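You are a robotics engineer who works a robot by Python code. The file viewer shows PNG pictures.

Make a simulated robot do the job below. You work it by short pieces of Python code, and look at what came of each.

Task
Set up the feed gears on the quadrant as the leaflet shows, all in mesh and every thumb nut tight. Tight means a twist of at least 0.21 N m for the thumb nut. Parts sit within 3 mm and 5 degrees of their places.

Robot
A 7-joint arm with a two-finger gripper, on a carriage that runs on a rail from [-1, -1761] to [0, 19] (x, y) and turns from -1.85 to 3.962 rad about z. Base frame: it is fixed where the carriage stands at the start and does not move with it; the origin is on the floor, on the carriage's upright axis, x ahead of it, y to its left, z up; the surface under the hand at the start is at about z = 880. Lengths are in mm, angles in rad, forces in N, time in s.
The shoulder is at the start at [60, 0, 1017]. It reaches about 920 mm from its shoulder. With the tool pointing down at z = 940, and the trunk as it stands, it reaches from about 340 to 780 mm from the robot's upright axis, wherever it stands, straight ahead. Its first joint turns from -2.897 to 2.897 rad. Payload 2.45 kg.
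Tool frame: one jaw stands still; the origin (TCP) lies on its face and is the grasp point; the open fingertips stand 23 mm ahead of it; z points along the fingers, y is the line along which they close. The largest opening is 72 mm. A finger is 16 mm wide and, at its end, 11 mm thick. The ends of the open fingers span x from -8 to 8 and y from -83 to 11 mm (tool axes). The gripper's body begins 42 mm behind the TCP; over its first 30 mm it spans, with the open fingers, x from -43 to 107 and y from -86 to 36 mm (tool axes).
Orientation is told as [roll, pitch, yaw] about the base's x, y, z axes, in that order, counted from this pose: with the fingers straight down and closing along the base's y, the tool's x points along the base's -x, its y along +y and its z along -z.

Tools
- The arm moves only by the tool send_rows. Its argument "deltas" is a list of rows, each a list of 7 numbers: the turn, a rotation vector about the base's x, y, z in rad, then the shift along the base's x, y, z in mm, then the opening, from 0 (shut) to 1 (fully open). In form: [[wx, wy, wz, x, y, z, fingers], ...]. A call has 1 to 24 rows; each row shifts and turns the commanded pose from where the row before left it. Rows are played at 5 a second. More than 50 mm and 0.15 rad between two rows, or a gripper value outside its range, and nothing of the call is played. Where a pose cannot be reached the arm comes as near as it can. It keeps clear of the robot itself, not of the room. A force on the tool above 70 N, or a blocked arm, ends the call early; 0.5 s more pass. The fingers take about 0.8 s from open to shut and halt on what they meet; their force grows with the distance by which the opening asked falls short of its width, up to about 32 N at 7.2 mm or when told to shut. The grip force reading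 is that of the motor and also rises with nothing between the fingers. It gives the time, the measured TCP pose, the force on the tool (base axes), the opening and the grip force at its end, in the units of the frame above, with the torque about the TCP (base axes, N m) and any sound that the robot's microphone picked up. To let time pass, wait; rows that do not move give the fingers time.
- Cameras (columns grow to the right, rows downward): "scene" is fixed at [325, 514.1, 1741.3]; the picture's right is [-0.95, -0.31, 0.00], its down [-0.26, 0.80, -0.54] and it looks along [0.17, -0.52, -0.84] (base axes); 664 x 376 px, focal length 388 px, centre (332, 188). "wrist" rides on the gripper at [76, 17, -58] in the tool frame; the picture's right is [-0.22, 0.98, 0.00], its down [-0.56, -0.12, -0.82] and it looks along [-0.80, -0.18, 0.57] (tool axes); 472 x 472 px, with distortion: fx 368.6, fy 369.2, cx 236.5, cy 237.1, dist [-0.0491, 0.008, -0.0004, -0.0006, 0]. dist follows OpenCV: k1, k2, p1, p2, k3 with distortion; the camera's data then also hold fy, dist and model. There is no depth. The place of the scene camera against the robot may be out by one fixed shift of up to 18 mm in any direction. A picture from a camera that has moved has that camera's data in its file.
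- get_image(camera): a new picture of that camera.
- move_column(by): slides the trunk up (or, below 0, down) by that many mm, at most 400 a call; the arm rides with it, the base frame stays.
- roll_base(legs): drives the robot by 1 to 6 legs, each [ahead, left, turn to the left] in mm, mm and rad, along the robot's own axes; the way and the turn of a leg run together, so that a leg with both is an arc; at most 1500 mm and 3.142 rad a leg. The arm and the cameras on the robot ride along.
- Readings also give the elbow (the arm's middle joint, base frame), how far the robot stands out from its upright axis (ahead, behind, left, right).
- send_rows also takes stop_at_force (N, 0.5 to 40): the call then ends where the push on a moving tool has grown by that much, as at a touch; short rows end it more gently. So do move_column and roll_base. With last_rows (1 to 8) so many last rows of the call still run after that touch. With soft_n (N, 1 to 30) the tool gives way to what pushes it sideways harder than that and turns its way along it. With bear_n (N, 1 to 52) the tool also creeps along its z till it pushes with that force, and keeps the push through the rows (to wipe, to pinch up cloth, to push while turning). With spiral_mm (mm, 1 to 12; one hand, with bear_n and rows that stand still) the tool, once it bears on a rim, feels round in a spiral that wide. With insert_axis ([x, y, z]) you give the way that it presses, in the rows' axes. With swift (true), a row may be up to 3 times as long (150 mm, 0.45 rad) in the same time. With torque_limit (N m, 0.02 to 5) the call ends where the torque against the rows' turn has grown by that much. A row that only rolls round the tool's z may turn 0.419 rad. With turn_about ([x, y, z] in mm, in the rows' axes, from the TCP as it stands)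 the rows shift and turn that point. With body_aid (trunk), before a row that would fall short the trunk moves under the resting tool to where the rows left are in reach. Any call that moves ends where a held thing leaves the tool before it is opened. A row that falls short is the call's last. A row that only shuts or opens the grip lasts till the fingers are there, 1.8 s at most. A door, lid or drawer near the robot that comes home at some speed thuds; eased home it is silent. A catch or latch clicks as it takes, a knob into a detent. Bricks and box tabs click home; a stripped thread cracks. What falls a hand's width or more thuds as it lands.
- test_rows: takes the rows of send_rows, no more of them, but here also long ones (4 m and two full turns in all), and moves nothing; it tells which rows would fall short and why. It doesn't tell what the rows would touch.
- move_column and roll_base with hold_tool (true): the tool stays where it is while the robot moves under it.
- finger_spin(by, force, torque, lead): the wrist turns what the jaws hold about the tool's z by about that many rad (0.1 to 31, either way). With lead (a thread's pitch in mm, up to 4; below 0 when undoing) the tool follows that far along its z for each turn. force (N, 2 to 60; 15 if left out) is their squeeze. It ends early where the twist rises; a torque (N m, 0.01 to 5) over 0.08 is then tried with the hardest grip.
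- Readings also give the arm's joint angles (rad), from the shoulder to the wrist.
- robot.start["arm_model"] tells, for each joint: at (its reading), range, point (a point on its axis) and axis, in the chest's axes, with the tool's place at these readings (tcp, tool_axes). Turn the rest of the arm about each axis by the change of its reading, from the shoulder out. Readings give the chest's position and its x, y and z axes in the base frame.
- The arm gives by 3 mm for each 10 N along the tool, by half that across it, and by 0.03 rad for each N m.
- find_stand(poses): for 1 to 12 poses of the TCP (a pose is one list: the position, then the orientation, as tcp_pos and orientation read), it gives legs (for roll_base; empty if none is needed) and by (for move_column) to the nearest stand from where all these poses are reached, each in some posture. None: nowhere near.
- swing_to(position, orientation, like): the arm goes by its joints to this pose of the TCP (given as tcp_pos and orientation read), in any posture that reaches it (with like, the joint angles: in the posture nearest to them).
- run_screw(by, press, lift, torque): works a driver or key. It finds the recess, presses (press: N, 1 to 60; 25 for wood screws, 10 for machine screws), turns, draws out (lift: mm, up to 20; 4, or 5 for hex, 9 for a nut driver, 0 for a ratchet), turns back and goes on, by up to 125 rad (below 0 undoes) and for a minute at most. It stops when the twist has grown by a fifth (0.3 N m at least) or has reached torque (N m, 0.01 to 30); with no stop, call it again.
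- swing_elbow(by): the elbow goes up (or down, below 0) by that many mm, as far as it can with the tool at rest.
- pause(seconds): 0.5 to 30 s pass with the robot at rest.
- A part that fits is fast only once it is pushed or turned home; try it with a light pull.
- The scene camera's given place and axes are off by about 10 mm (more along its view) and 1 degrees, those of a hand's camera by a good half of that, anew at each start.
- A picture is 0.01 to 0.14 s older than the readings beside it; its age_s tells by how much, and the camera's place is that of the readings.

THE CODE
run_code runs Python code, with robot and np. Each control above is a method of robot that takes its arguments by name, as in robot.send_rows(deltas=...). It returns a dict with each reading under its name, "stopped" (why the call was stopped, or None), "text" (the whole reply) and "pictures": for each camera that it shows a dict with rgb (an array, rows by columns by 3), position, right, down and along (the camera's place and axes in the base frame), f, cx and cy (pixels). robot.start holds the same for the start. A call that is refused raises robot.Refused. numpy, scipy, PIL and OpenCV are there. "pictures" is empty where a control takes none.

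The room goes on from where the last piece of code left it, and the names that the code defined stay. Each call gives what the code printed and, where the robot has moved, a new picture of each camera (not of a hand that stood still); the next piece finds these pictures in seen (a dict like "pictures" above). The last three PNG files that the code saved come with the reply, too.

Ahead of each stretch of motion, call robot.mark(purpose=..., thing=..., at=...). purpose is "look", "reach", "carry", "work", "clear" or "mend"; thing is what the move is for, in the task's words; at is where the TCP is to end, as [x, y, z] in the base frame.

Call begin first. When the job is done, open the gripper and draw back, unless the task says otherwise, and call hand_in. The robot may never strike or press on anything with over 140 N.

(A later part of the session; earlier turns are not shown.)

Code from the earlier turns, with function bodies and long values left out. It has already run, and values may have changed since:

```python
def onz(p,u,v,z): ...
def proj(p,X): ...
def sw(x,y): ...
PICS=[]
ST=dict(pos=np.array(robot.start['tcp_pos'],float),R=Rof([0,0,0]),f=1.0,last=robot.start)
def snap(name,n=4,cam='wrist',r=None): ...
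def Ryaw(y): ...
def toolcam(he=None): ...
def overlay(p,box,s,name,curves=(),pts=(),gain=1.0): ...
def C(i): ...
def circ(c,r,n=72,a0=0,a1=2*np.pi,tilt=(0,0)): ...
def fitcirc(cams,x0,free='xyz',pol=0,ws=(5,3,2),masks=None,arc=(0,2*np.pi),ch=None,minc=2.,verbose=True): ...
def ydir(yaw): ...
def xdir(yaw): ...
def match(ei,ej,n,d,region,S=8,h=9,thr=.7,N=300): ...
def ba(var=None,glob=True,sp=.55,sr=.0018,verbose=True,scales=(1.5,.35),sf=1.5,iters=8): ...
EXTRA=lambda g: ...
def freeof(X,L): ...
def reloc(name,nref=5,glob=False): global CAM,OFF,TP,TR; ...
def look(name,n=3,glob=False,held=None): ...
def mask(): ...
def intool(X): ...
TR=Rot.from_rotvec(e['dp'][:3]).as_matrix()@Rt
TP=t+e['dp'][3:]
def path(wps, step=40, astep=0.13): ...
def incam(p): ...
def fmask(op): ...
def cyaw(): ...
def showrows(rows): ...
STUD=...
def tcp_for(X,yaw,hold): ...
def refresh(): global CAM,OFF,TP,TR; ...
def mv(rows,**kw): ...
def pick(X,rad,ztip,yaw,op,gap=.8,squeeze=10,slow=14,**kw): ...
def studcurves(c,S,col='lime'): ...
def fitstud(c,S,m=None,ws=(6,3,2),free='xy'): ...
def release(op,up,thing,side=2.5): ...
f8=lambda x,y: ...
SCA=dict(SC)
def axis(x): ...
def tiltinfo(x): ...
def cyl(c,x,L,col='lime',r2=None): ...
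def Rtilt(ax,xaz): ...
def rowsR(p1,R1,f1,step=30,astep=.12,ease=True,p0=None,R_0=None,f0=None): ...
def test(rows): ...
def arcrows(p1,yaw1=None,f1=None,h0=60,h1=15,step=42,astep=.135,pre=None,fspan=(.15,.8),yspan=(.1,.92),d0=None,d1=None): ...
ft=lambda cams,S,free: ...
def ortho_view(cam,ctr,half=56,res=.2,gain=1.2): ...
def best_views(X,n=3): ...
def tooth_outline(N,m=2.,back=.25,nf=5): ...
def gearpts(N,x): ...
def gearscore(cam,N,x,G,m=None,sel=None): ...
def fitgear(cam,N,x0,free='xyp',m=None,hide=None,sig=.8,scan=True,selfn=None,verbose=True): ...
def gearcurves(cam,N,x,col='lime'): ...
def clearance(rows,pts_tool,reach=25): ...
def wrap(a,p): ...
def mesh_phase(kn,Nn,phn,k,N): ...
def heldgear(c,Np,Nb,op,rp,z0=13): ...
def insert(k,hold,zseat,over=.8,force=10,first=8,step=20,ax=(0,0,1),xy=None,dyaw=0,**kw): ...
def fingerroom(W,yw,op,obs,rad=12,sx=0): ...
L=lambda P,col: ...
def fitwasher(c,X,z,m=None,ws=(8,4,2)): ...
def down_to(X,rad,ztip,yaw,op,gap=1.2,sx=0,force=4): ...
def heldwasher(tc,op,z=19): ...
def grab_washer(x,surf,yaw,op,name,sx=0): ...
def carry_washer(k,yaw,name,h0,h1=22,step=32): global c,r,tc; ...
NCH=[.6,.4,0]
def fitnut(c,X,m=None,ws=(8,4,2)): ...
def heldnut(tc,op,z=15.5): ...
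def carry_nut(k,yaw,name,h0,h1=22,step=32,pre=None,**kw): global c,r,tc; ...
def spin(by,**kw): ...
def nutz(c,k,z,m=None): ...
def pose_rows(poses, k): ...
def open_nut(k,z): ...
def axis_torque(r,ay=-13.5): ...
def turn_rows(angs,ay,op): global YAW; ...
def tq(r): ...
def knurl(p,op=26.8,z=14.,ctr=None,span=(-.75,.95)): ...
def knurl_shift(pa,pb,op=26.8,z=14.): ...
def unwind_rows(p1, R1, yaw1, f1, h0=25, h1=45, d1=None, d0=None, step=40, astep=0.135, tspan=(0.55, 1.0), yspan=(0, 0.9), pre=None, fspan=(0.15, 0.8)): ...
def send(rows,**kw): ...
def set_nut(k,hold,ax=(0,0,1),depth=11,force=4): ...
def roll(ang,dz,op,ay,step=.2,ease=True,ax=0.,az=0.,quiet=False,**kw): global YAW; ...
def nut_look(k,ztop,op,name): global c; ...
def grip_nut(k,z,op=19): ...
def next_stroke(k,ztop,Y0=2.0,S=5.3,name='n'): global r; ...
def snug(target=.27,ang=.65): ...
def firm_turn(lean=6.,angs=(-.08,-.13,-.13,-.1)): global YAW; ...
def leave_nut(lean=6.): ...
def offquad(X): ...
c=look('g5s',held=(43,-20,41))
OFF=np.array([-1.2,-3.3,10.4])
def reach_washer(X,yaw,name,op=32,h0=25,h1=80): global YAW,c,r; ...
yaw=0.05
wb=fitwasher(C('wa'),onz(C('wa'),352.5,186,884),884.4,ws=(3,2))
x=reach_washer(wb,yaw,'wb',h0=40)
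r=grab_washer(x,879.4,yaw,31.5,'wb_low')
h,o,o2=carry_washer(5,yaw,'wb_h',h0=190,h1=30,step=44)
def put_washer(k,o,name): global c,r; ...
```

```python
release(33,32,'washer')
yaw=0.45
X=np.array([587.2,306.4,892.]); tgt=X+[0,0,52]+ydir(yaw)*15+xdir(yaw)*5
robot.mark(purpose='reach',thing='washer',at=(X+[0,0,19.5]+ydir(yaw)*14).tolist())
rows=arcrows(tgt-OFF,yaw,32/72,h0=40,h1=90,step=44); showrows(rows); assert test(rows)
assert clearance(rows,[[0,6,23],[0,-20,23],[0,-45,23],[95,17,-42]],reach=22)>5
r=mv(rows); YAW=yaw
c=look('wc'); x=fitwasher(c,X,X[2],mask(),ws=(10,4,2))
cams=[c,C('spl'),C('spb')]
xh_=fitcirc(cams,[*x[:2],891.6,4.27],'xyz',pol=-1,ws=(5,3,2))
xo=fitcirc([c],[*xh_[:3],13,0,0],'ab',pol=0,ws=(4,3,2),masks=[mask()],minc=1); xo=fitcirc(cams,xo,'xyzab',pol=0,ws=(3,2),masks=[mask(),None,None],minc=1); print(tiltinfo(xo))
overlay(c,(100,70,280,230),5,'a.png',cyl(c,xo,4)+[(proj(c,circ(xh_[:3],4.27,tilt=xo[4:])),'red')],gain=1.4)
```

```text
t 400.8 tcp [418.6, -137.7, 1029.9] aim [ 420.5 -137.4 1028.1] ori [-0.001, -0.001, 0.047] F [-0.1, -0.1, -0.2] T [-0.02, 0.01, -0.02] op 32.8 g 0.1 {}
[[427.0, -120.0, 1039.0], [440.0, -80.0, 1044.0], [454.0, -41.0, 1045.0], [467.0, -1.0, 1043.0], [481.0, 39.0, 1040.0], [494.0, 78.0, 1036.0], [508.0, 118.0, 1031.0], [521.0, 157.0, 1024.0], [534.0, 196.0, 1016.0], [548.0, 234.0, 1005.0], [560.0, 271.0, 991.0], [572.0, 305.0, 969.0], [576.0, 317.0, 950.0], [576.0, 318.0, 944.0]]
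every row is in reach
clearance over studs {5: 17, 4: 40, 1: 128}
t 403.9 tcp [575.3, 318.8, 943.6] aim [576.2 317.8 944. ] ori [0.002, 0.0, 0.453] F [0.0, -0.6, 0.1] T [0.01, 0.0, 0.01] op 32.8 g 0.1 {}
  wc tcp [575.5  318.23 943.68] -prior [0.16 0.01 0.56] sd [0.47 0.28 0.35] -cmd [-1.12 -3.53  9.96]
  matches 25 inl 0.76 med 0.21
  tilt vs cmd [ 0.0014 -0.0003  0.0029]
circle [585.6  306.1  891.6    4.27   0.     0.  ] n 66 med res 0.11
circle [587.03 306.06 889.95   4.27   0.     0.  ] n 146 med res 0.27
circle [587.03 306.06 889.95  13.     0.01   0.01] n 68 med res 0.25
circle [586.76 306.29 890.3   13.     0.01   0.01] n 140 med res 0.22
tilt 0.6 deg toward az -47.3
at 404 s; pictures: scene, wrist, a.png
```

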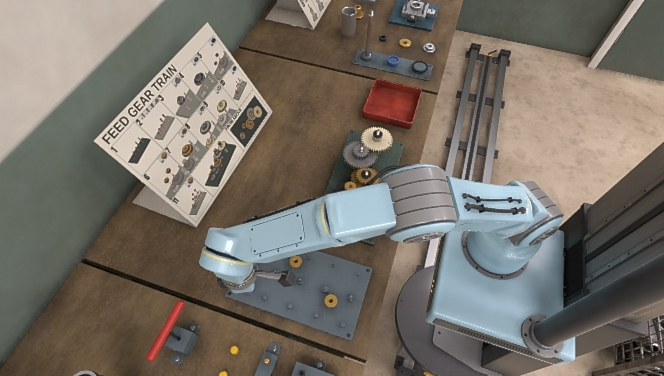

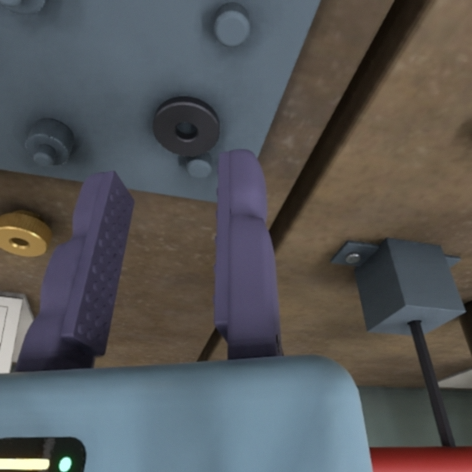

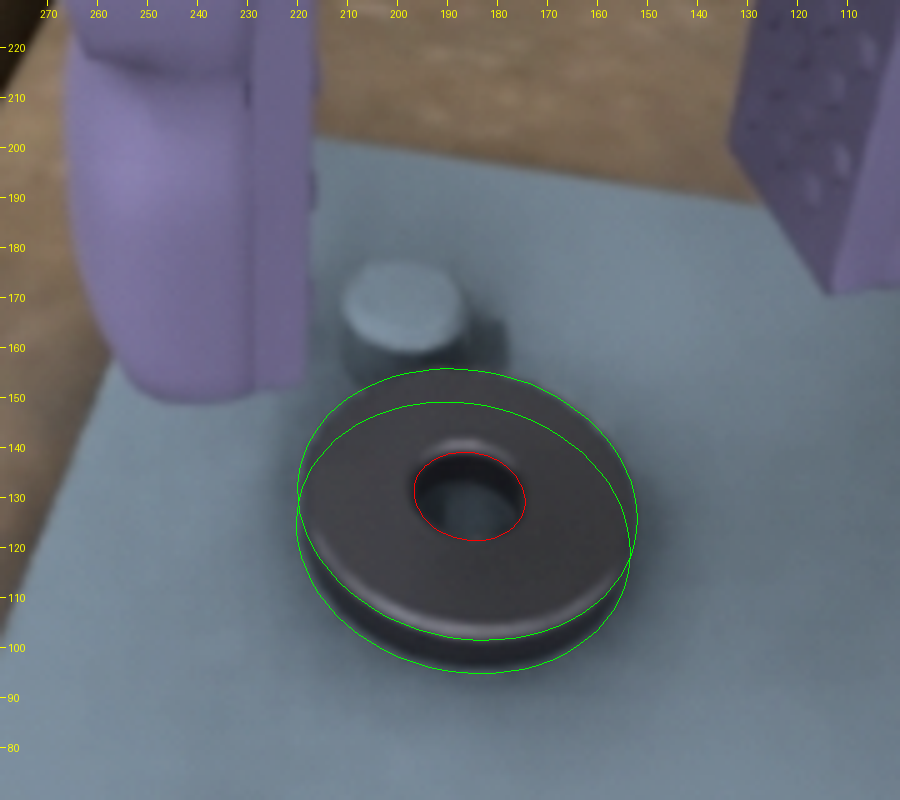

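```python
x=fitwasher(c,xo,890.5,mask(),ws=(3,2))
r=down_to(x,13,885.5+1.1,yaw,31.5,gap=1.2,sx=.5)
p=snap('tmp',3); PICS.pop(); tc=incam(p); m=fmask(31.5)
h=fitcirc([tc],[-.5,-14.2,19.8,4.27],'xy',pol=-1,masks=[m],ws=(8,4,2)); o=fitcirc([tc],[*h[:3],13],'xyz',pol=0,masks=[m],ws=(2,2),minc=1)
assert abs(o[0])<3.5 and -18<o[1]<-12.3 and o[2]<23
if o[2]>20.7 and not r['stopped']: r=mv([[0,0,0,0,0,-(o[2]-19.7),ST['f']]],stop_at_force=4)
r=mv([[0,0,0,0,0,0,16/72]]); assert 23<r['opening']<27
h,o,o2=carry_washer(4,yaw,'wc_h',h0=170,h1=30,step=44)
```

```text
circle [586.88 306.18 890.1    4.27   0.     0.  ] n 66 med res 0.15
t 406.0 tcp [579.7, 318.3, 910.2] aim [580.3 318.7 909.6] ori [0.001, 0.0, 0.443] F [-0.2, 0.8, -0.2] T [0.0, 0.04, 0.0] op 31.7 g 0.1 {}
circle [ -0.62 -15.28  19.8    4.27   0.     0.  ] n 72 med res 0.28
circle [ -1.2  -15.44  20.4   13.     0.     0.  ] n 60 med res 0.16
t 406.6 tcp [579.7, 318.2, 910.1] aim [580.3 318.7 909.6] ori [0.001, 0.0, 0.443] F [-1.1, 0.3, -0.5] T [0.01, -0.03, 0.01] op 24.8 g 27.4 {}
[[580.0, 319.0, 916.0], [580.0, 319.0, 930.0], [579.0, 316.0, 953.0], [572.0, 295.0, 991.0], [561.0, 262.0, 1016.0], [548.0, 223.0, 1032.0], [535.0, 183.0, 1041.0], [521.0, 142.0, 1047.0], [508.0, 101.0, 1049.0], [494.0, 59.0, 1049.0], [480.0, 18.0, 1046.0], [466.0, -23.0, 1041.0], [453.0, -63.0, 1032.0], [446.0, -84.0, 1023.0], [445.0, -88.0, 1018.0]]
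every row is in reach
clearance over studs {4: 17}
t 410.0 tcp [444.1, -87.1, 1018.5] aim [ 444.5  -88.  1017.5] ori [0.001, -0.001, 0.443] F [0.6, -1.2, -0.5] T [0.06, -0.04, 0.02] op 24.3 g 27.4 {}
  wc_h tcp [ 444.73  -88.92 1017.41] -prior [ 0.09 -1.21 -0.6 ] sd [0.14 0.16 0.24] -cmd [-0.89 -4.48  9.9 ]
  matches 230 inl 0.93 med 0.17
  tilt vs cmd [ 0.0013 -0.0008 -0.0056]
circle [ -1.13 -12.12  19.8    4.27   0.     0.  ] n 44 med res 0.09
circle [ -1.55 -12.25  20.19  13.     0.     0.  ] n 50 med res 0.12
circle [ -1.47 -12.2   20.11  13.     0.     0.  ] n 50 med res 0.12
at 410 s; pictures: scene, wrist, a.png
```

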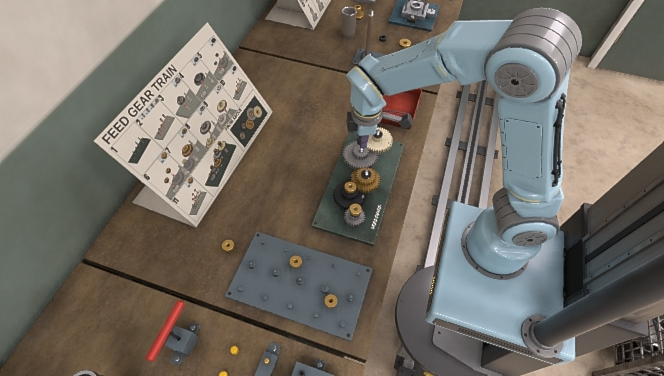

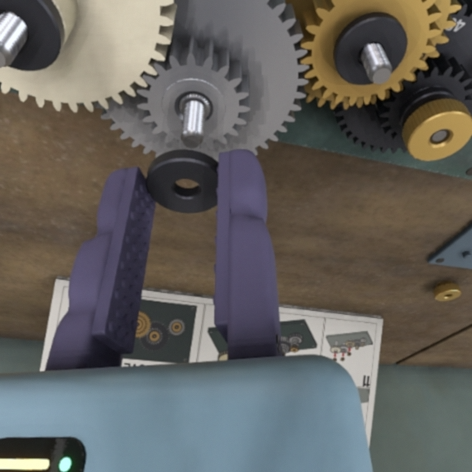

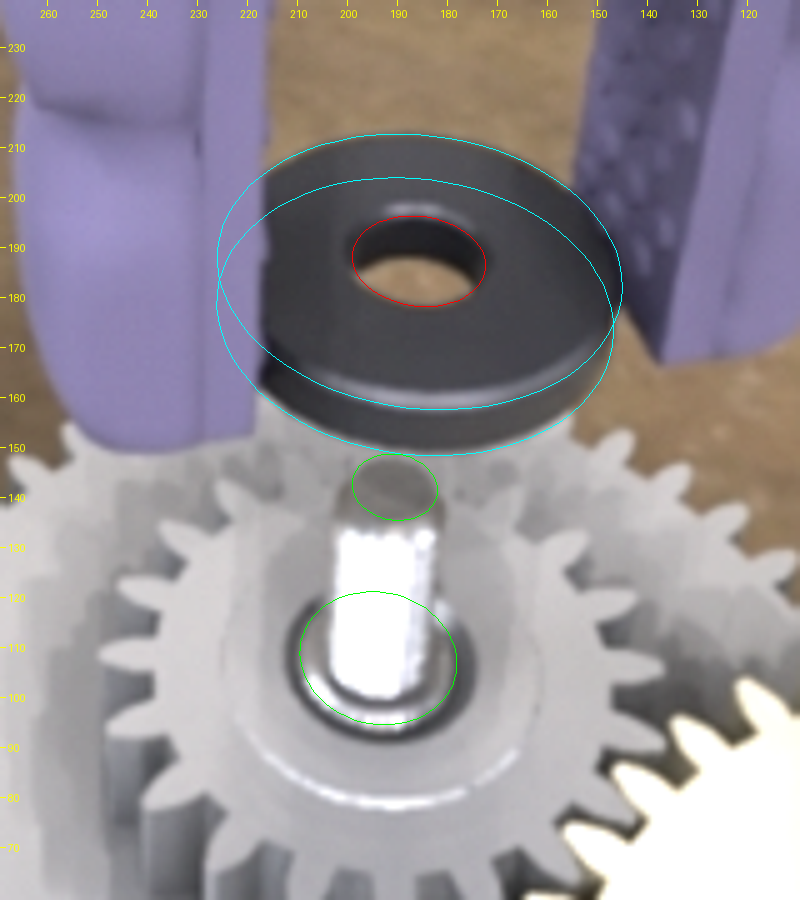

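```python
HOLD=np.array([-1.5,-12.22,24.6])
r=insert(4,HOLD,STUD[4][2]-19.2,over=.7,first=9,step=13,force=8)
c=look('wc_s',held=(13,-5,26)); b=TP+TR@HOLD-STUD[4]; print('washer bottom against tip',b.round(2))
overlay(c,(110,100,270,280),4,'b.png',gain=1.2)
assert b[2]<-17.5
release(35,32,'washer'); YAW=cyaw()
def reach_nut(X,yaw,name,h0=35,h1=80,swift=False):
    global c,r,YAW
    tgt=X[:3]+[0,0,46]+ydir(yaw)*17.5
    robot.mark(purpose='reach',thing='thumb nut',at=(X[:3]+[0,0,15]+ydir(yaw)*15).tolist())
    rows=unwind_rows(tgt-OFF,Ryaw(yaw),yaw,36/72,h0=h0,h1=h1,step=44,astep=.24 if swift else .135,yspan=(.03,.88)); showrows(rows); assert test(rows+[[0,0,0,0,0,-33,.4]])
    assert clearance(rows,[[0,6,23],[0,-20,23],[0,-45,23],[95,17,-42]],reach=26)>5
    r=mv(rows,**(dict(swift=True) if swift else {})); YAW=yaw
    c=look(name); x,x2=fitnut(c,X,mask()); print(intool(x[:3]),intool(x2[:3]))
    overlay(c,(60,20,330,250),3,'a.png',cyl(c,x,9),gain=1.1); return x,x2
yaw=1.0
x,x2=reach_nut(np.array([509.2,216.4,900.9]),yaw,'nb')
```

```text
corr [-1.37  0.04  0.  ] rot [-0.0013  0.0009  0.    ] dz -35.7
t 411.8 tcp [442.0, -88.4, 982.7] aim [443.3 -88.9 981.7] ori [0.001, 0.0, 0.443] F [1.9, -0.3, -0.2] T [0.02, 0.0, 0.0] op 24.3 g 27.9 {}
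  wc_s tcp [442.84 -88.71 982.52] -prior [ 0.14  0.11 -0.14] sd [0.12 0.13 0.17] -cmd [-1.38 -4.27 10.7 ]
  matches 229 inl 0.85 med 0.13
  tilt vs cmd [ 0.0033 -0.0001 -0.0065]
washer bottom against tip [ -0.55   0.22 -19.11]
t 413.2 tcp [440.0, -84.1, 1011.9] aim [ 441.7  -86.4 1014.5] ori [0.001, 0.0, 0.443] F [0.9, 0.0, 0.3] T [0.0, 0.02, 0.01] op 34.2 g 0.1 {}
[[445.0, -68.0, 1026.0], [452.0, -27.0, 1030.0], [459.0, 15.0, 1029.0], [466.0, 57.0, 1026.0], [473.0, 98.0, 1019.0], [480.0, 139.0, 1009.0], [486.0, 178.0, 996.0], [492.0, 214.0, 973.0], [494.0, 225.0, 953.0], [494.0, 226.0, 947.0]]
every row is in reach
clearance over studs {4: 17, 2: 56, 1: 99}
t 415.6 tcp [493.8, 225.2, 947.6] aim [494.4 225.9 946.9] ori [-0.001, 0.004, 0.994] F [0.0, -0.1, 0.3] T [0.01, 0.03, 0.03] op 36.1 g 0.0 {}
  nb tcp [493.84 224.99 947.52] -prior [ 0.09 -0.06  0.02] sd [0.35 0.42 0.35] -cmd [-1.98 -5.17 11.31]
  matches 19 inl 0.68 med 0.26
  tilt vs cmd [-0.0048  0.0011 -0.0072]
circle [508.88 216.67 900.9   13.95   0.     0.  ] n 70 med res 0.14
circle [509.3  216.96 900.28  13.95   0.01  -0.01] n 70 med res 0.12
tilt 0.8 deg toward az -134.8
[ -1.45770463 -17.06580208  46.64227034] [ -1.9341248  -17.25996128  47.25976457]
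at 416 s; pictures: scene, wrist, b.png, a.png
```

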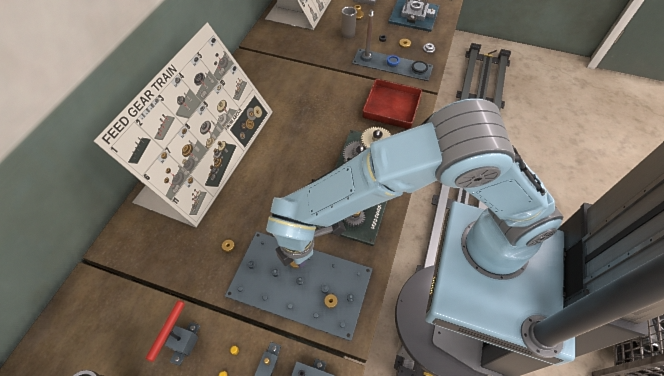

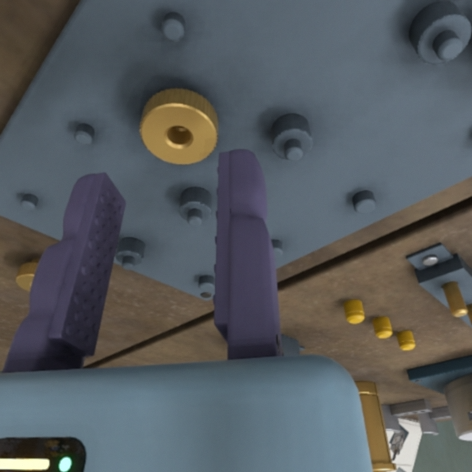

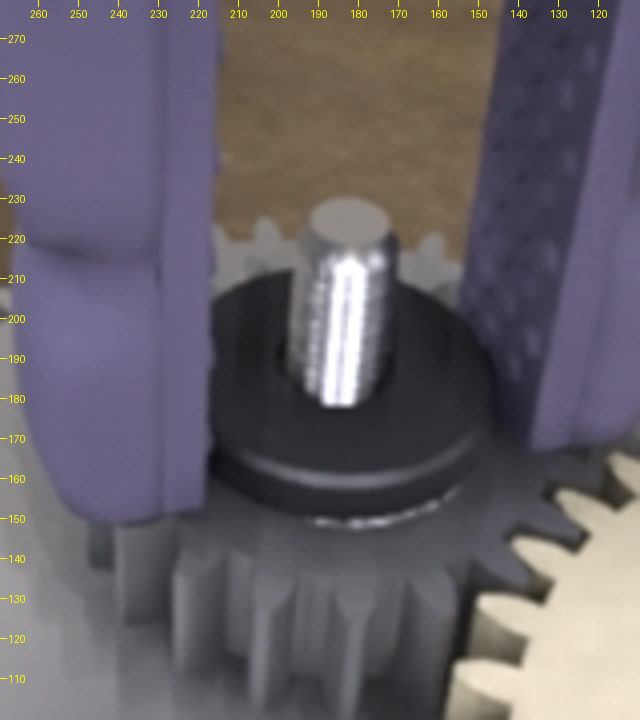

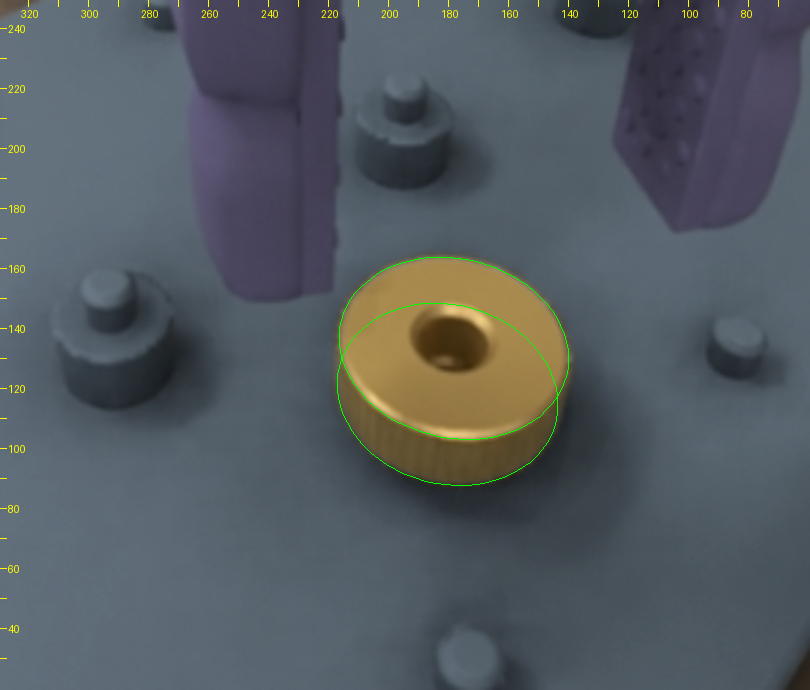

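```python
print('boss in tool',intool(onz(c,291,140,895)).round(1))
r=down_to(x,14.2,893.2,yaw,35.5,gap=.8); assert not r['stopped']
r=mv([[0,0,0,0,0,0,19/72]]); assert 25<r['opening']<30
yaw=1.9
a,b=carry_nut(3,yaw,'nb_h',h0=150,h1=28,step=42); YAW=yaw
```

```text
boss in tool [-17.1  23.4  52.4]
t 417.6 tcp [495.2, 227.5, 915.1] aim [496.2 224.8 916.2] ori [0.006, -0.001, 1.001] F [-0.7, 0.0, 0.3] T [-0.02, -0.02, -0.02] op 36.1 g 0.1 {}
t 418.1 tcp [495.3, 227.5, 915.2] aim [496.2 224.8 916.2] ori [0.002, -0.004, 1.003] F [0.0, -0.6, 0.0] T [-0.03, -0.02, 0.0] op 27.1 g 25.5 {}
[[496.0, 225.0, 926.0], [496.0, 223.0, 947.0], [491.0, 209.0, 981.0], [482.0, 183.0, 1006.0], [471.0, 151.0, 1022.0], [459.0, 117.0, 1031.0], [447.0, 81.0, 1035.0], [435.0, 46.0, 1035.0], [423.0, 11.0, 1031.0], [411.0, -24.0, 1023.0], [405.0, -41.0, 1014.0], [405.0, -44.0, 1009.0]]
every row is in reach
clearance over studs {1: 63, 2: 47, 3: 15}
t 421.0 tcp [405.7, -40.5, 1007.0] aim [ 404.6  -43.7 1009. ] ori [0.004, -0.004, 1.903] F [-0.1, 0.7, -1.2] T [0.0, 0.0, 0.03] op 27.0 g 30.9 {}
[-0.101, 0.182, -0.248, 2.26, -0.143, 0.829, -2.32]
  nb_h tcp [ 405.29  -41.65 1007.34] -prior [ 0.14 -0.65  0.13] sd [0.17 0.1  0.13] -cmd [-1.32 -3.11  9.62]
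  matches 131 inl 0.91 med 0.33
  tilt vs cmd [0.0051 0.0054 0.004 ]
circle [ -0.92 -13.73  15.5   13.95   0.     0.  ] n 49 med res 0.22
circle [ -2.56 -14.79  17.26  13.95   0.     0.  ] n 54 med res 0.14
circle [ -2.31 -14.62  17.05  13.95   0.01   0.01] n 52 med res 0.06
tilt 0.7 deg toward az -62.7
at 421 s; pictures: scene, wrist, a.png
```

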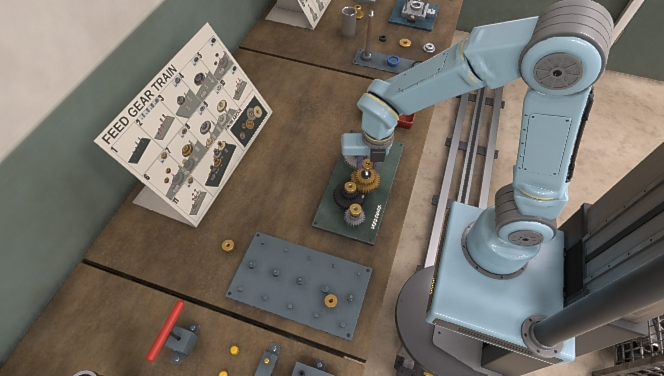

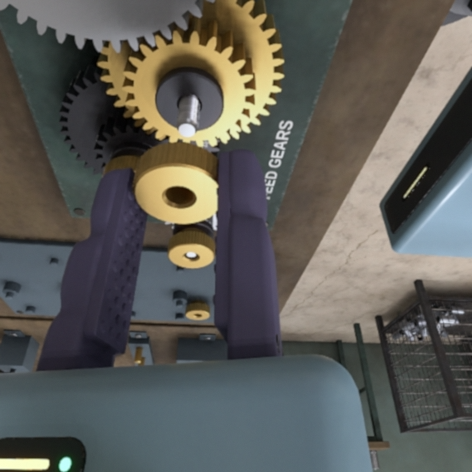

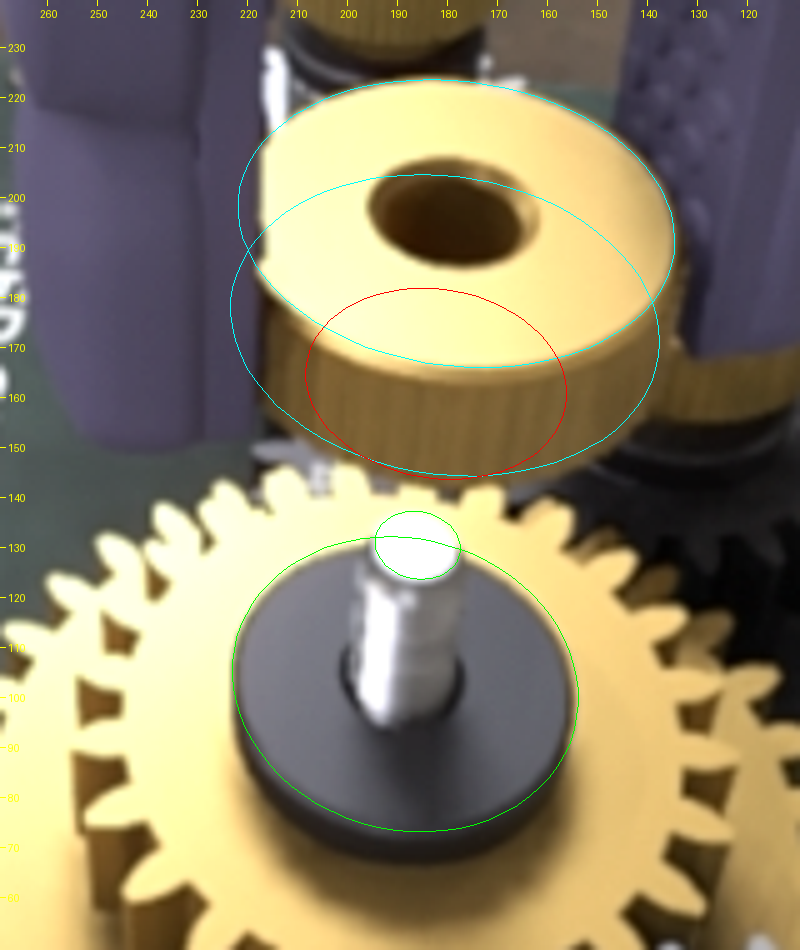

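```python
def nut_in_hand(tc,op,b):
    # slide the fitted centre along its ray until it lies midway between the pads
    o=toolcam()['position']; d=b[:3]-o; t=(-op/2-o[1])/d[1]; q=o+d*t
    hole=fitcirc([tc],[q[0],q[1],q[2]+.4,4.25],'xy',pol=-1,ws=(3,2),ch=NCH,verbose=False)
    print('centre by rim',q.round(2),'by bore',hole[:3].round(2)); return q,hole
for nm in('ne_h','nd_h'):
    e=[p for p in PICS if p['name']==nm][0]; t_=incam(e['pic']); a_,b_=heldnut(t_,e['op']); nut_in_hand(t_,e['op'],b_)
q,hole=nut_in_hand(tc,27.0,b)
```

```text
circle [  0.26 -12.83  15.5   13.95   0.     0.  ] n 50 med res 0.16
circle [  0.04 -12.92  15.73  13.95   0.     0.  ] n 48 med res 0.14
circle [ -2.02 -13.92  17.74  13.95   0.01  -0.03] n 50 med res 0.12
tilt 1.8 deg toward az -169.6
centre by rim [ -0.91 -13.45  16.69] by bore [ -0.92 -13.44  17.09]
circle [  1.61 -12.52  15.5   13.95   0.     0.  ] n 47 med res 0.42
circle [  4.01 -11.34  12.71  13.95   0.     0.  ] n 52 med res 0.36
circle [ -0.99 -13.85  17.67  13.95   0.02  -0.07] n 55 med res 0.11
tilt 4.3 deg toward az -165.5
centre by rim [  0.2  -13.35  16.54] by bore [  0.01 -13.41  16.94]
centre by rim [  0.32 -13.5   14.61] by bore [  1.   -13.25  15.01]
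at 421 s; pictures: none, as the robot has not moved
```

```python
def seat_nut(k,top,name,ax=(0,0,1)):
    global r,c,HOLD
    HOLD=np.array(top)+np.array(ax)*15.4
    r=set_nut(k,HOLD,ax=ax,force=7)
    c=look(name,held=(15,13,33)); e=TP+TR@HOLD-STUD[k]; print('bottom against tip',e.round(2))
    overlay(c,(110,70,270,240),4,'a.png',gain=1.1); return e
TOP=np.array([.4,-13.45,14.8])
e=seat_nut(3,TOP,'nb_t')
```

```text
corr [-0.24 -1.52  0.  ] rot [-0.0051 -0.0054  0.    ] gap 14.1
STOPPED: stopped in row 6: the force on the tool changed by as much as was asked; the commanded pose now lies on the row's line, as far along as the tool got
t 422.7 tcp [404.7, -42.9, 991.5] aim [404.7 -42.9 991.5] ori [-0.005, 0.002, 1.906] F [0.7, 2.5, -0.3] T [0.08, 0.05, 0.02] op 27.0 g 31.5 {}
  nb_t tcp [404.62 -43.26 991.18] -prior [ 0.34  0.03 -0.03] sd [0.12 0.07 0.11] -cmd [-1.4  -3.47  9.3 ]
  matches 221 inl 0.93 med 0.26
  tilt vs cmd [ 0.0051 -0.0001  0.0066]
bottom against tip [-0.28 -0.06 -1.95]
at 423 s; pictures: scene, wrist, a.png
```

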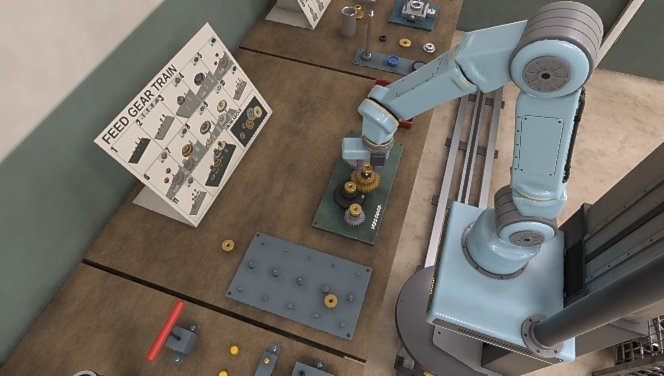

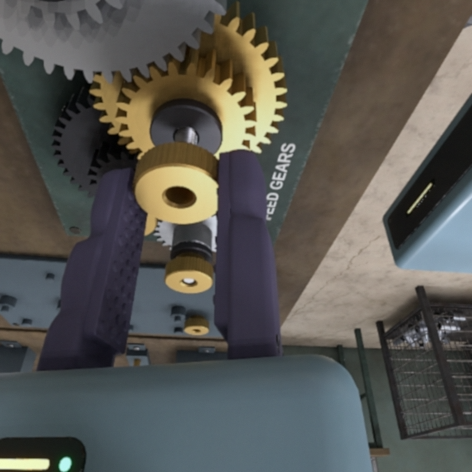

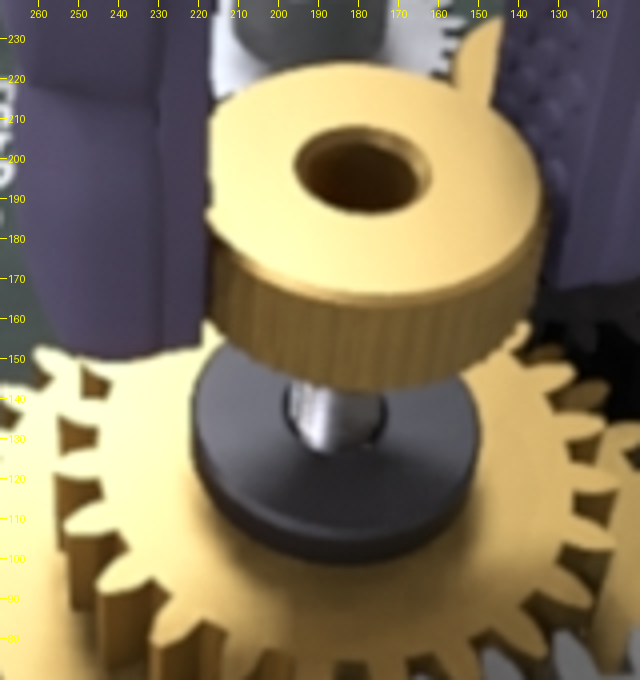

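```python
import inspect
c=look('nb_t2',held=(15,13,33)); print(TP+TR@HOLD-STUD[3])
overlay(c,(60,20,330,290),3,'a.png',gain=1.1)
```

```text
  nb_t2 tcp [404.59 -43.27 991.18] -prior [ 0.31  0.02 -0.03] sd [0.08 0.05 0.06] -cmd [-1.43 -3.48  9.3 ]
  matches 374 inl 0.96 med 0.14
  tilt vs cmd [ 0.0051 -0.0003  0.0065]
[-0.30385817 -0.06733988 -1.95039011]
at 423 s; pictures: a.png
```

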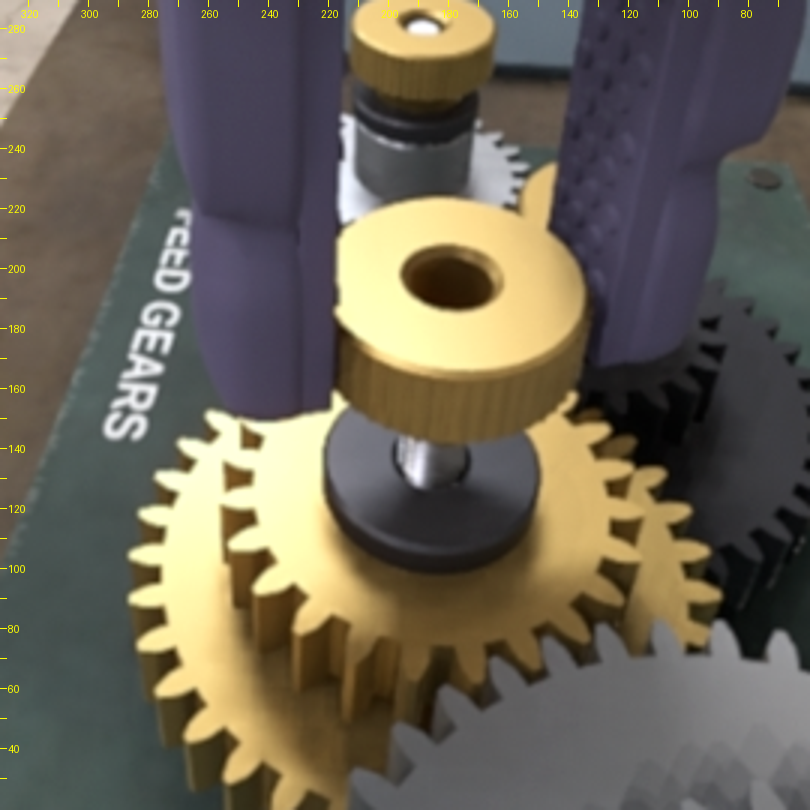

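```python
robot.mark(purpose='carry',thing='thumb nut',at=(ST['pos']+OFF+[.3,.6,-7.5]).tolist())
r=mv([[0,0,0,.3,.6,-.5,ST['f']]]+[[0,0,0,0,0,-2,ST['f']]]*3+[[0,0,0,0,0,-1.3,ST['f']]]*3,stop_at_force=7)
c=look('nb_u',held=(15,13,33)); print(TP+TR@HOLD-STUD[3], (TP+TR@TOP)[2]-STUD[3][2])
overlay(c,(60,20,330,290),3,'a.png',gain=1.1)
```

```text
STOPPED: stopped in row 7: the force on the tool changed by as much as was asked; the commanded pose now lies on the row's line, as far along as the tool got
t 424.8 tcp [403.6, -42.8, 983.3] aim [403.6 -42.8 983.3] ori [-0.005, 0.003, 1.906] F [0.5, 0.1, 0.6] T [-0.01, 0.04, 0.04] op 27.0 g 31.2 {}
  nb_u tcp [404.65 -42.52 983.45] -prior [ 0.77 -0.48  0.39] sd [0.09 0.06 0.11] -cmd [-0.38 -3.2   9.45]
  matches 429 inl 0.88 med 0.24
  tilt vs cmd [ 0.0041 -0.0002  0.0054]
[-0.24316924  0.63739171 -9.68186281] 5.717884152493866
at 425 s; pictures: scene, wrist, a.png
```

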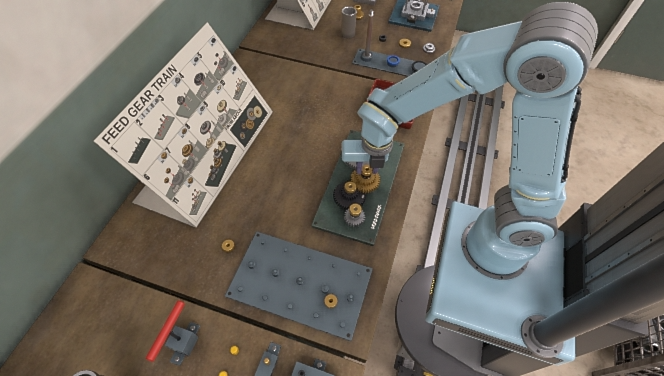

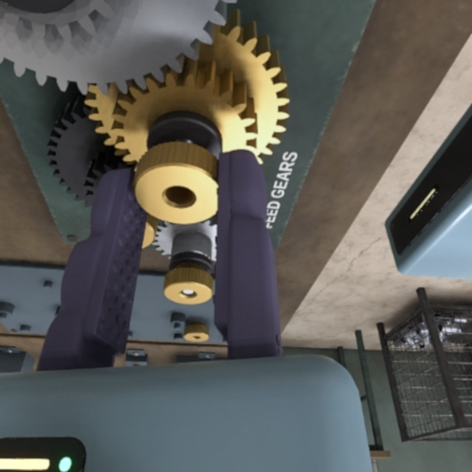

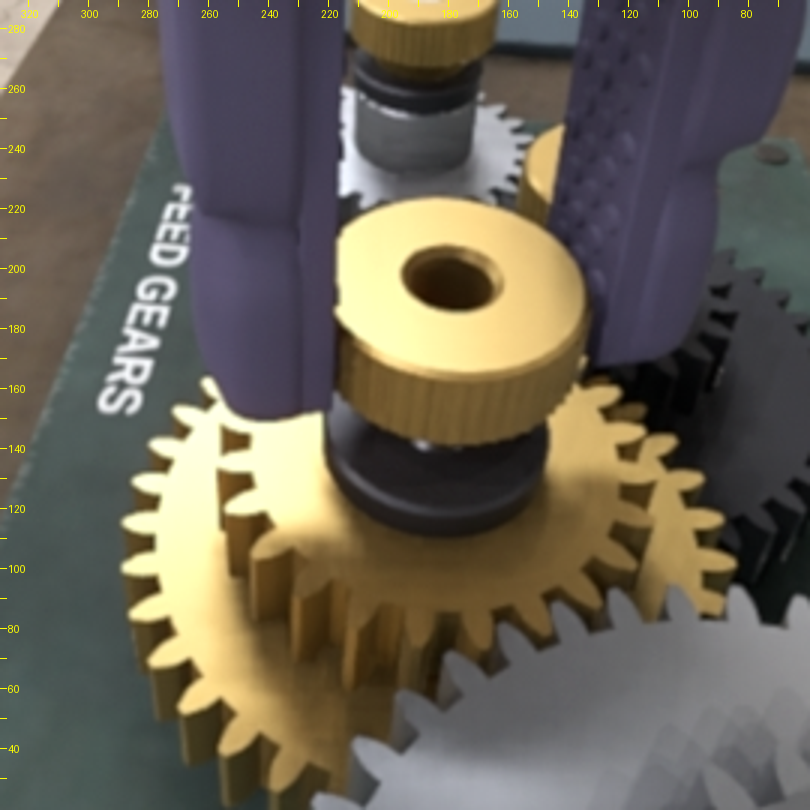

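```python
print(OFF)
robot.mark(purpose='work',thing='thumb nut',at=(ST['pos']+OFF-[0,0,5]).tolist())
YAW=cyaw(); zt=(TP+TR@TOP)[2]
r=roll(-5.0,-.9,19,-13.4,ax=TOP[0],az=24,step=.22,swift=True,torque_limit=.2); zt-=.9
if not r['stopped']:
    zt=next_stroke(3,zt,Y0=1.9,S=5.3,name='nb1'); print(zt-STUD[3][2],OFF)
```

```text
[-0.37906174 -3.20386361  9.44741818]
t 430.1 yaw -3.10 tcp [416.9, -52.0, 983.4] aim [417.6 -52.2 982.5] F [0.3, -1.2, -0.2] Tz 0.03 axis torque 0.034 op 27.0 g 31.2 j7 1.524
t 431.0 tcp [418.4, -56.4, 985.1] aim [418.7 -57.1 983.3] ori [-0.004, -0.005, -3.096] F [0.7, -0.3, 0.3] T [0.0, -0.01, 0.01] op 36.3 g 0.1 {}
t 435.0 yaw 1.90 tcp [401.6, -44.8, 984.1] aim [400.9 -44.9 983.3] F [-0.4, -0.6, -0.5] Tz 0.01 axis torque 0.018 op 36.3 g 0.0 j7 -2.332
  nb1 tcp [401.15 -45.08 983.16] -prior [ 0.28 -0.17 -0.43] sd [0.11 0.07 0.14] -cmd [-0.14 -3.36  9.26]
  matches 361 inl 0.9 med 0.26
   nut top above tip 5.04 in tool [ -0.2 -17.8  15.1]
t 435.7 tcp [406.3, -43.7, 984.5] aim [405.1 -43.5 983.5] ori [0.002, 0.002, 1.903] F [1.6, -1.9, 0.0] T [-0.05, -0.02, -0.03] op 26.9 g 26.7 {}
t 440.9 yaw -3.40 tcp [414.8, -51.7, 983.8] aim [414.4 -52.2 982.4] F [2.8, -0.5, 0.2] Tz -0.01 axis torque 0.028 op 26.9 g 26.6 j7 1.744
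3.983846863897611 [-0.2838278  -3.26696982  9.31715389]
at 441 s; pictures: scene, wrist
```

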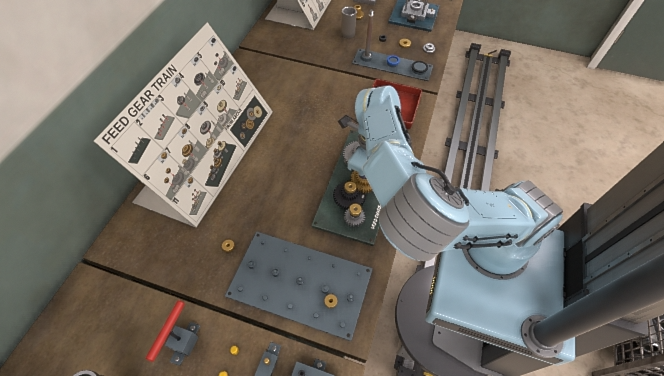

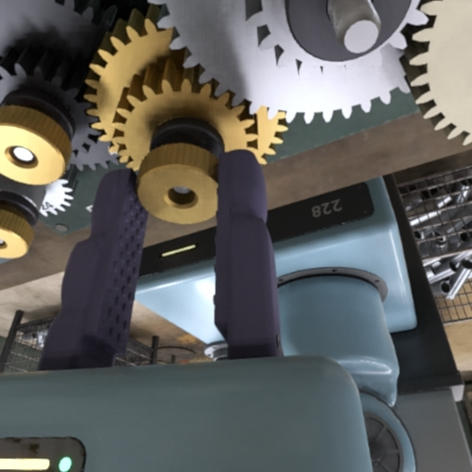

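```python
for i in range(4):
    zt=next_stroke(3,zt,Y0=1.9,S=5.3,name='nb%d'%(i+2)); print(zt-STUD[3][2],OFF)
    if r['stopped']: break
```

```text
t 442.1 tcp [413.0, -55.6, 982.8] aim [413.3 -56.6 982.5] ori [0.0, -0.007, 2.888] F [-0.4, -0.4, 0.0] T [0.06, 0.01, 0.01] op 36.2 g 0.0 {}
t 446.1 yaw 1.90 tcp [401.9, -43.2, 983.5] aim [400.9 -45.  982.5] F [0.3, 0.8, 0.4] Tz 0.02 axis torque 0.008 op 36.2 g 0.1 j7 -2.316
  nb2 tcp [400.8  -44.11 982.9 ] -prior [-0.23  0.33 -0.34] sd [0.11 0.07 0.13] -cmd [-0.38 -2.39  9.7 ]
  matches 377 inl 0.92 med 0.3
   nut top above tip 4.21 in tool [  0.6 -17.9  15.6]
t 446.9 tcp [404.9, -43.1, 983.0] aim [405.2 -43.5 982.7] ori [0.006, 0.0, 1.904] F [-0.1, 0.6, -0.1] T [-0.03, -0.02, 0.0] op 27.0 g 31.5 {}
t 452.1 yaw -3.40 tcp [414.7, -52.3, 982.6] aim [414.5 -52.2 981.6] F [-3.4, 5.7, 3.0] Tz 0.07 axis torque 0.006 op 27.0 g 31.7 j7 1.738
3.1590670420341667 [-0.32253895 -2.91758214  9.58432343]
t 453.4 tcp [414.5, -56.4, 983.4] aim [413.3 -56.5 981.7] ori [-0.002, -0.003, 2.879] F [0.8, -0.1, -0.1] T [0.02, 0.01, -0.02] op 36.0 g 0.1 {}
t 457.5 yaw 1.90 tcp [403.4, -45.6, 982.1] aim [400.9 -44.9 981.7] F [-0.4, -0.3, -1.3] Tz -0.01 axis torque -0.007 op 36.0 g 0.1 j7 -2.32
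  nb3 tcp [402.64 -45.51 982.07] -prior [0.15 0.02 0.19] sd [0.1  0.06 0.12] -cmd [ 1.47 -3.49  9.97]
  matches 386 inl 0.94 med 0.21
   nut top above tip 3.14 in tool [ -1.1 -16.6  15.9]
t 458.1 tcp [405.2, -44.4, 982.6] aim [405.2 -43.5 981.7] ori [0.002, -0.003, 1.902] F [0.4, 0.3, 0.1] T [-0.01, 0.06, 0.05] op 27.3 g 26.3 {}
t 463.3 yaw -3.40 tcp [415.6, -51.9, 981.2] aim [414.5 -52.2 980.6] F [0.1, 2.2, 1.0] Tz 0.04 axis torque 0.034 op 26.8 g 25.9 j7 1.744
2.086825028112571 [ 0.39272929 -3.14623593  9.85226071]
t 464.4 tcp [413.8, -56.8, 980.6] aim [413.3 -56.6 980.6] ori [-0.002, -0.002, 2.885] F [-0.2, 0.0, 0.3] T [-0.05, 0.01, 0.0] op 35.7 g 0.1 {}
t 468.6 yaw 1.90 tcp [399.9, -44.5, 981.7] aim [400.9 -45.  980.6] F [0.4, 0.0, 0.2] Tz 0.01 axis torque 0.012 op 35.7 g 0.0 j7 -2.314
  nb4 tcp [401.48 -45.42 980.54] -prior [ 1.44 -0.96 -0.5 ] sd [0.11 0.06 0.13] -cmd [ 1.01 -3.59  9.83]
  matches 361 inl 0.93 med 0.23
   nut top above tip 2.24 in tool [ -0.5 -17.6  15.2]
t 469.2 tcp [404.9, -43.0, 981.4] aim [405.1 -43.6 980.7] ori [0.002, -0.003, 1.902] F [2.0, 1.4, 0.5] T [0.02, -0.02, -0.01] op 26.9 g 25.7 {}
STOPPED: stopped in row 21: the torque grew by the amount asked; the commanded pose is now the measured one
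t 474.8 yaw -2.60 tcp [423.5, -51.1, 981.2] aim [424.9 -50.7 979.8] F [1.7, 0.1, 0.4] Tz -0.12 axis torque -0.100 op 26.9 g 31.5 j7 1.206
1.3473567393043595 [ 0.64160326 -3.32407542  9.83950351]
at 475 s; pictures: scene, wrist
```

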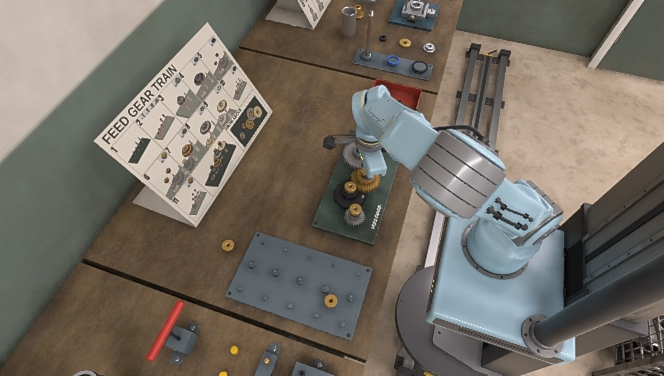

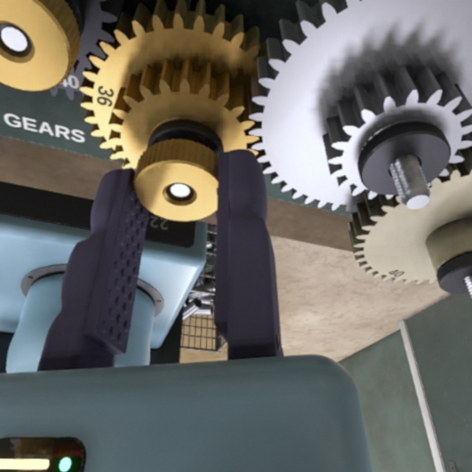

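```python
r=snug()
```

```text
baseline -0.08 -0.071
t 478.3 yaw -3.25 tcp [415.7, -52.6, 980.8] aim [416.5 -52.6 979.8] F [-1.2, 0.4, -0.7] Tz 0.24 axis torque 0.223 op 26.9 g 31.6 j7 1.637
centres [  1.33 -13.04] [  1.45 -13.13] amp [0.018 0.01 ] knurl shift in hand 0.011 hand turned 0.641 nut turned (mod .131) -0.003
at 478 s; pictures: scene, wrist
```

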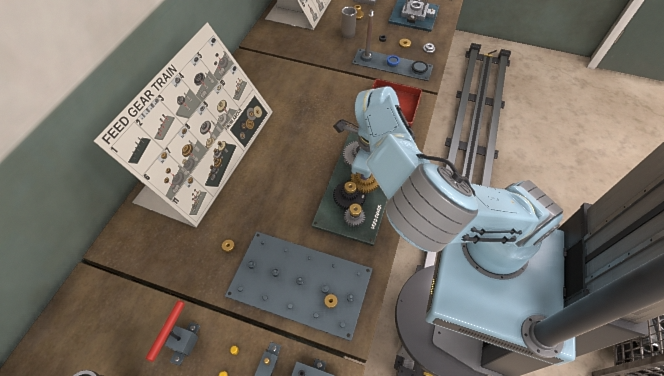

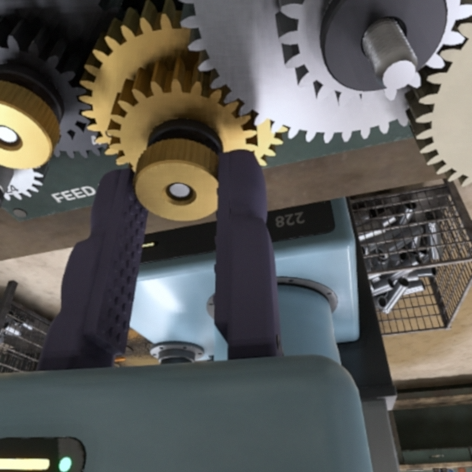

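```python
r=firm_turn(); print(YAW, r['joint angles'])
```

```text
t 479.9 tcp [410.8, -50.2, 980.1] aim [414.1 -45.6 979.8] ori [0.014, -0.001, 2.61] F [-2.1, -15.5, -0.3] T [-0.26, 0.05, 0.2] op 26.9 g 31.3 {}
   axis torque 0.284 force in tool [ 6.2 14.3  0.3]
centres [  1.45 -13.13] [ -0.59 -12.96] amp [0.01  0.012] knurl shift in hand -0.052 hand turned 0.439 nut turned (mod .131) -0.006
-3.687 [-0.92, 0.986, -1.641, 2.272, 0.63, 1.475, 1.958]
at 480 s; pictures: scene, wrist
```

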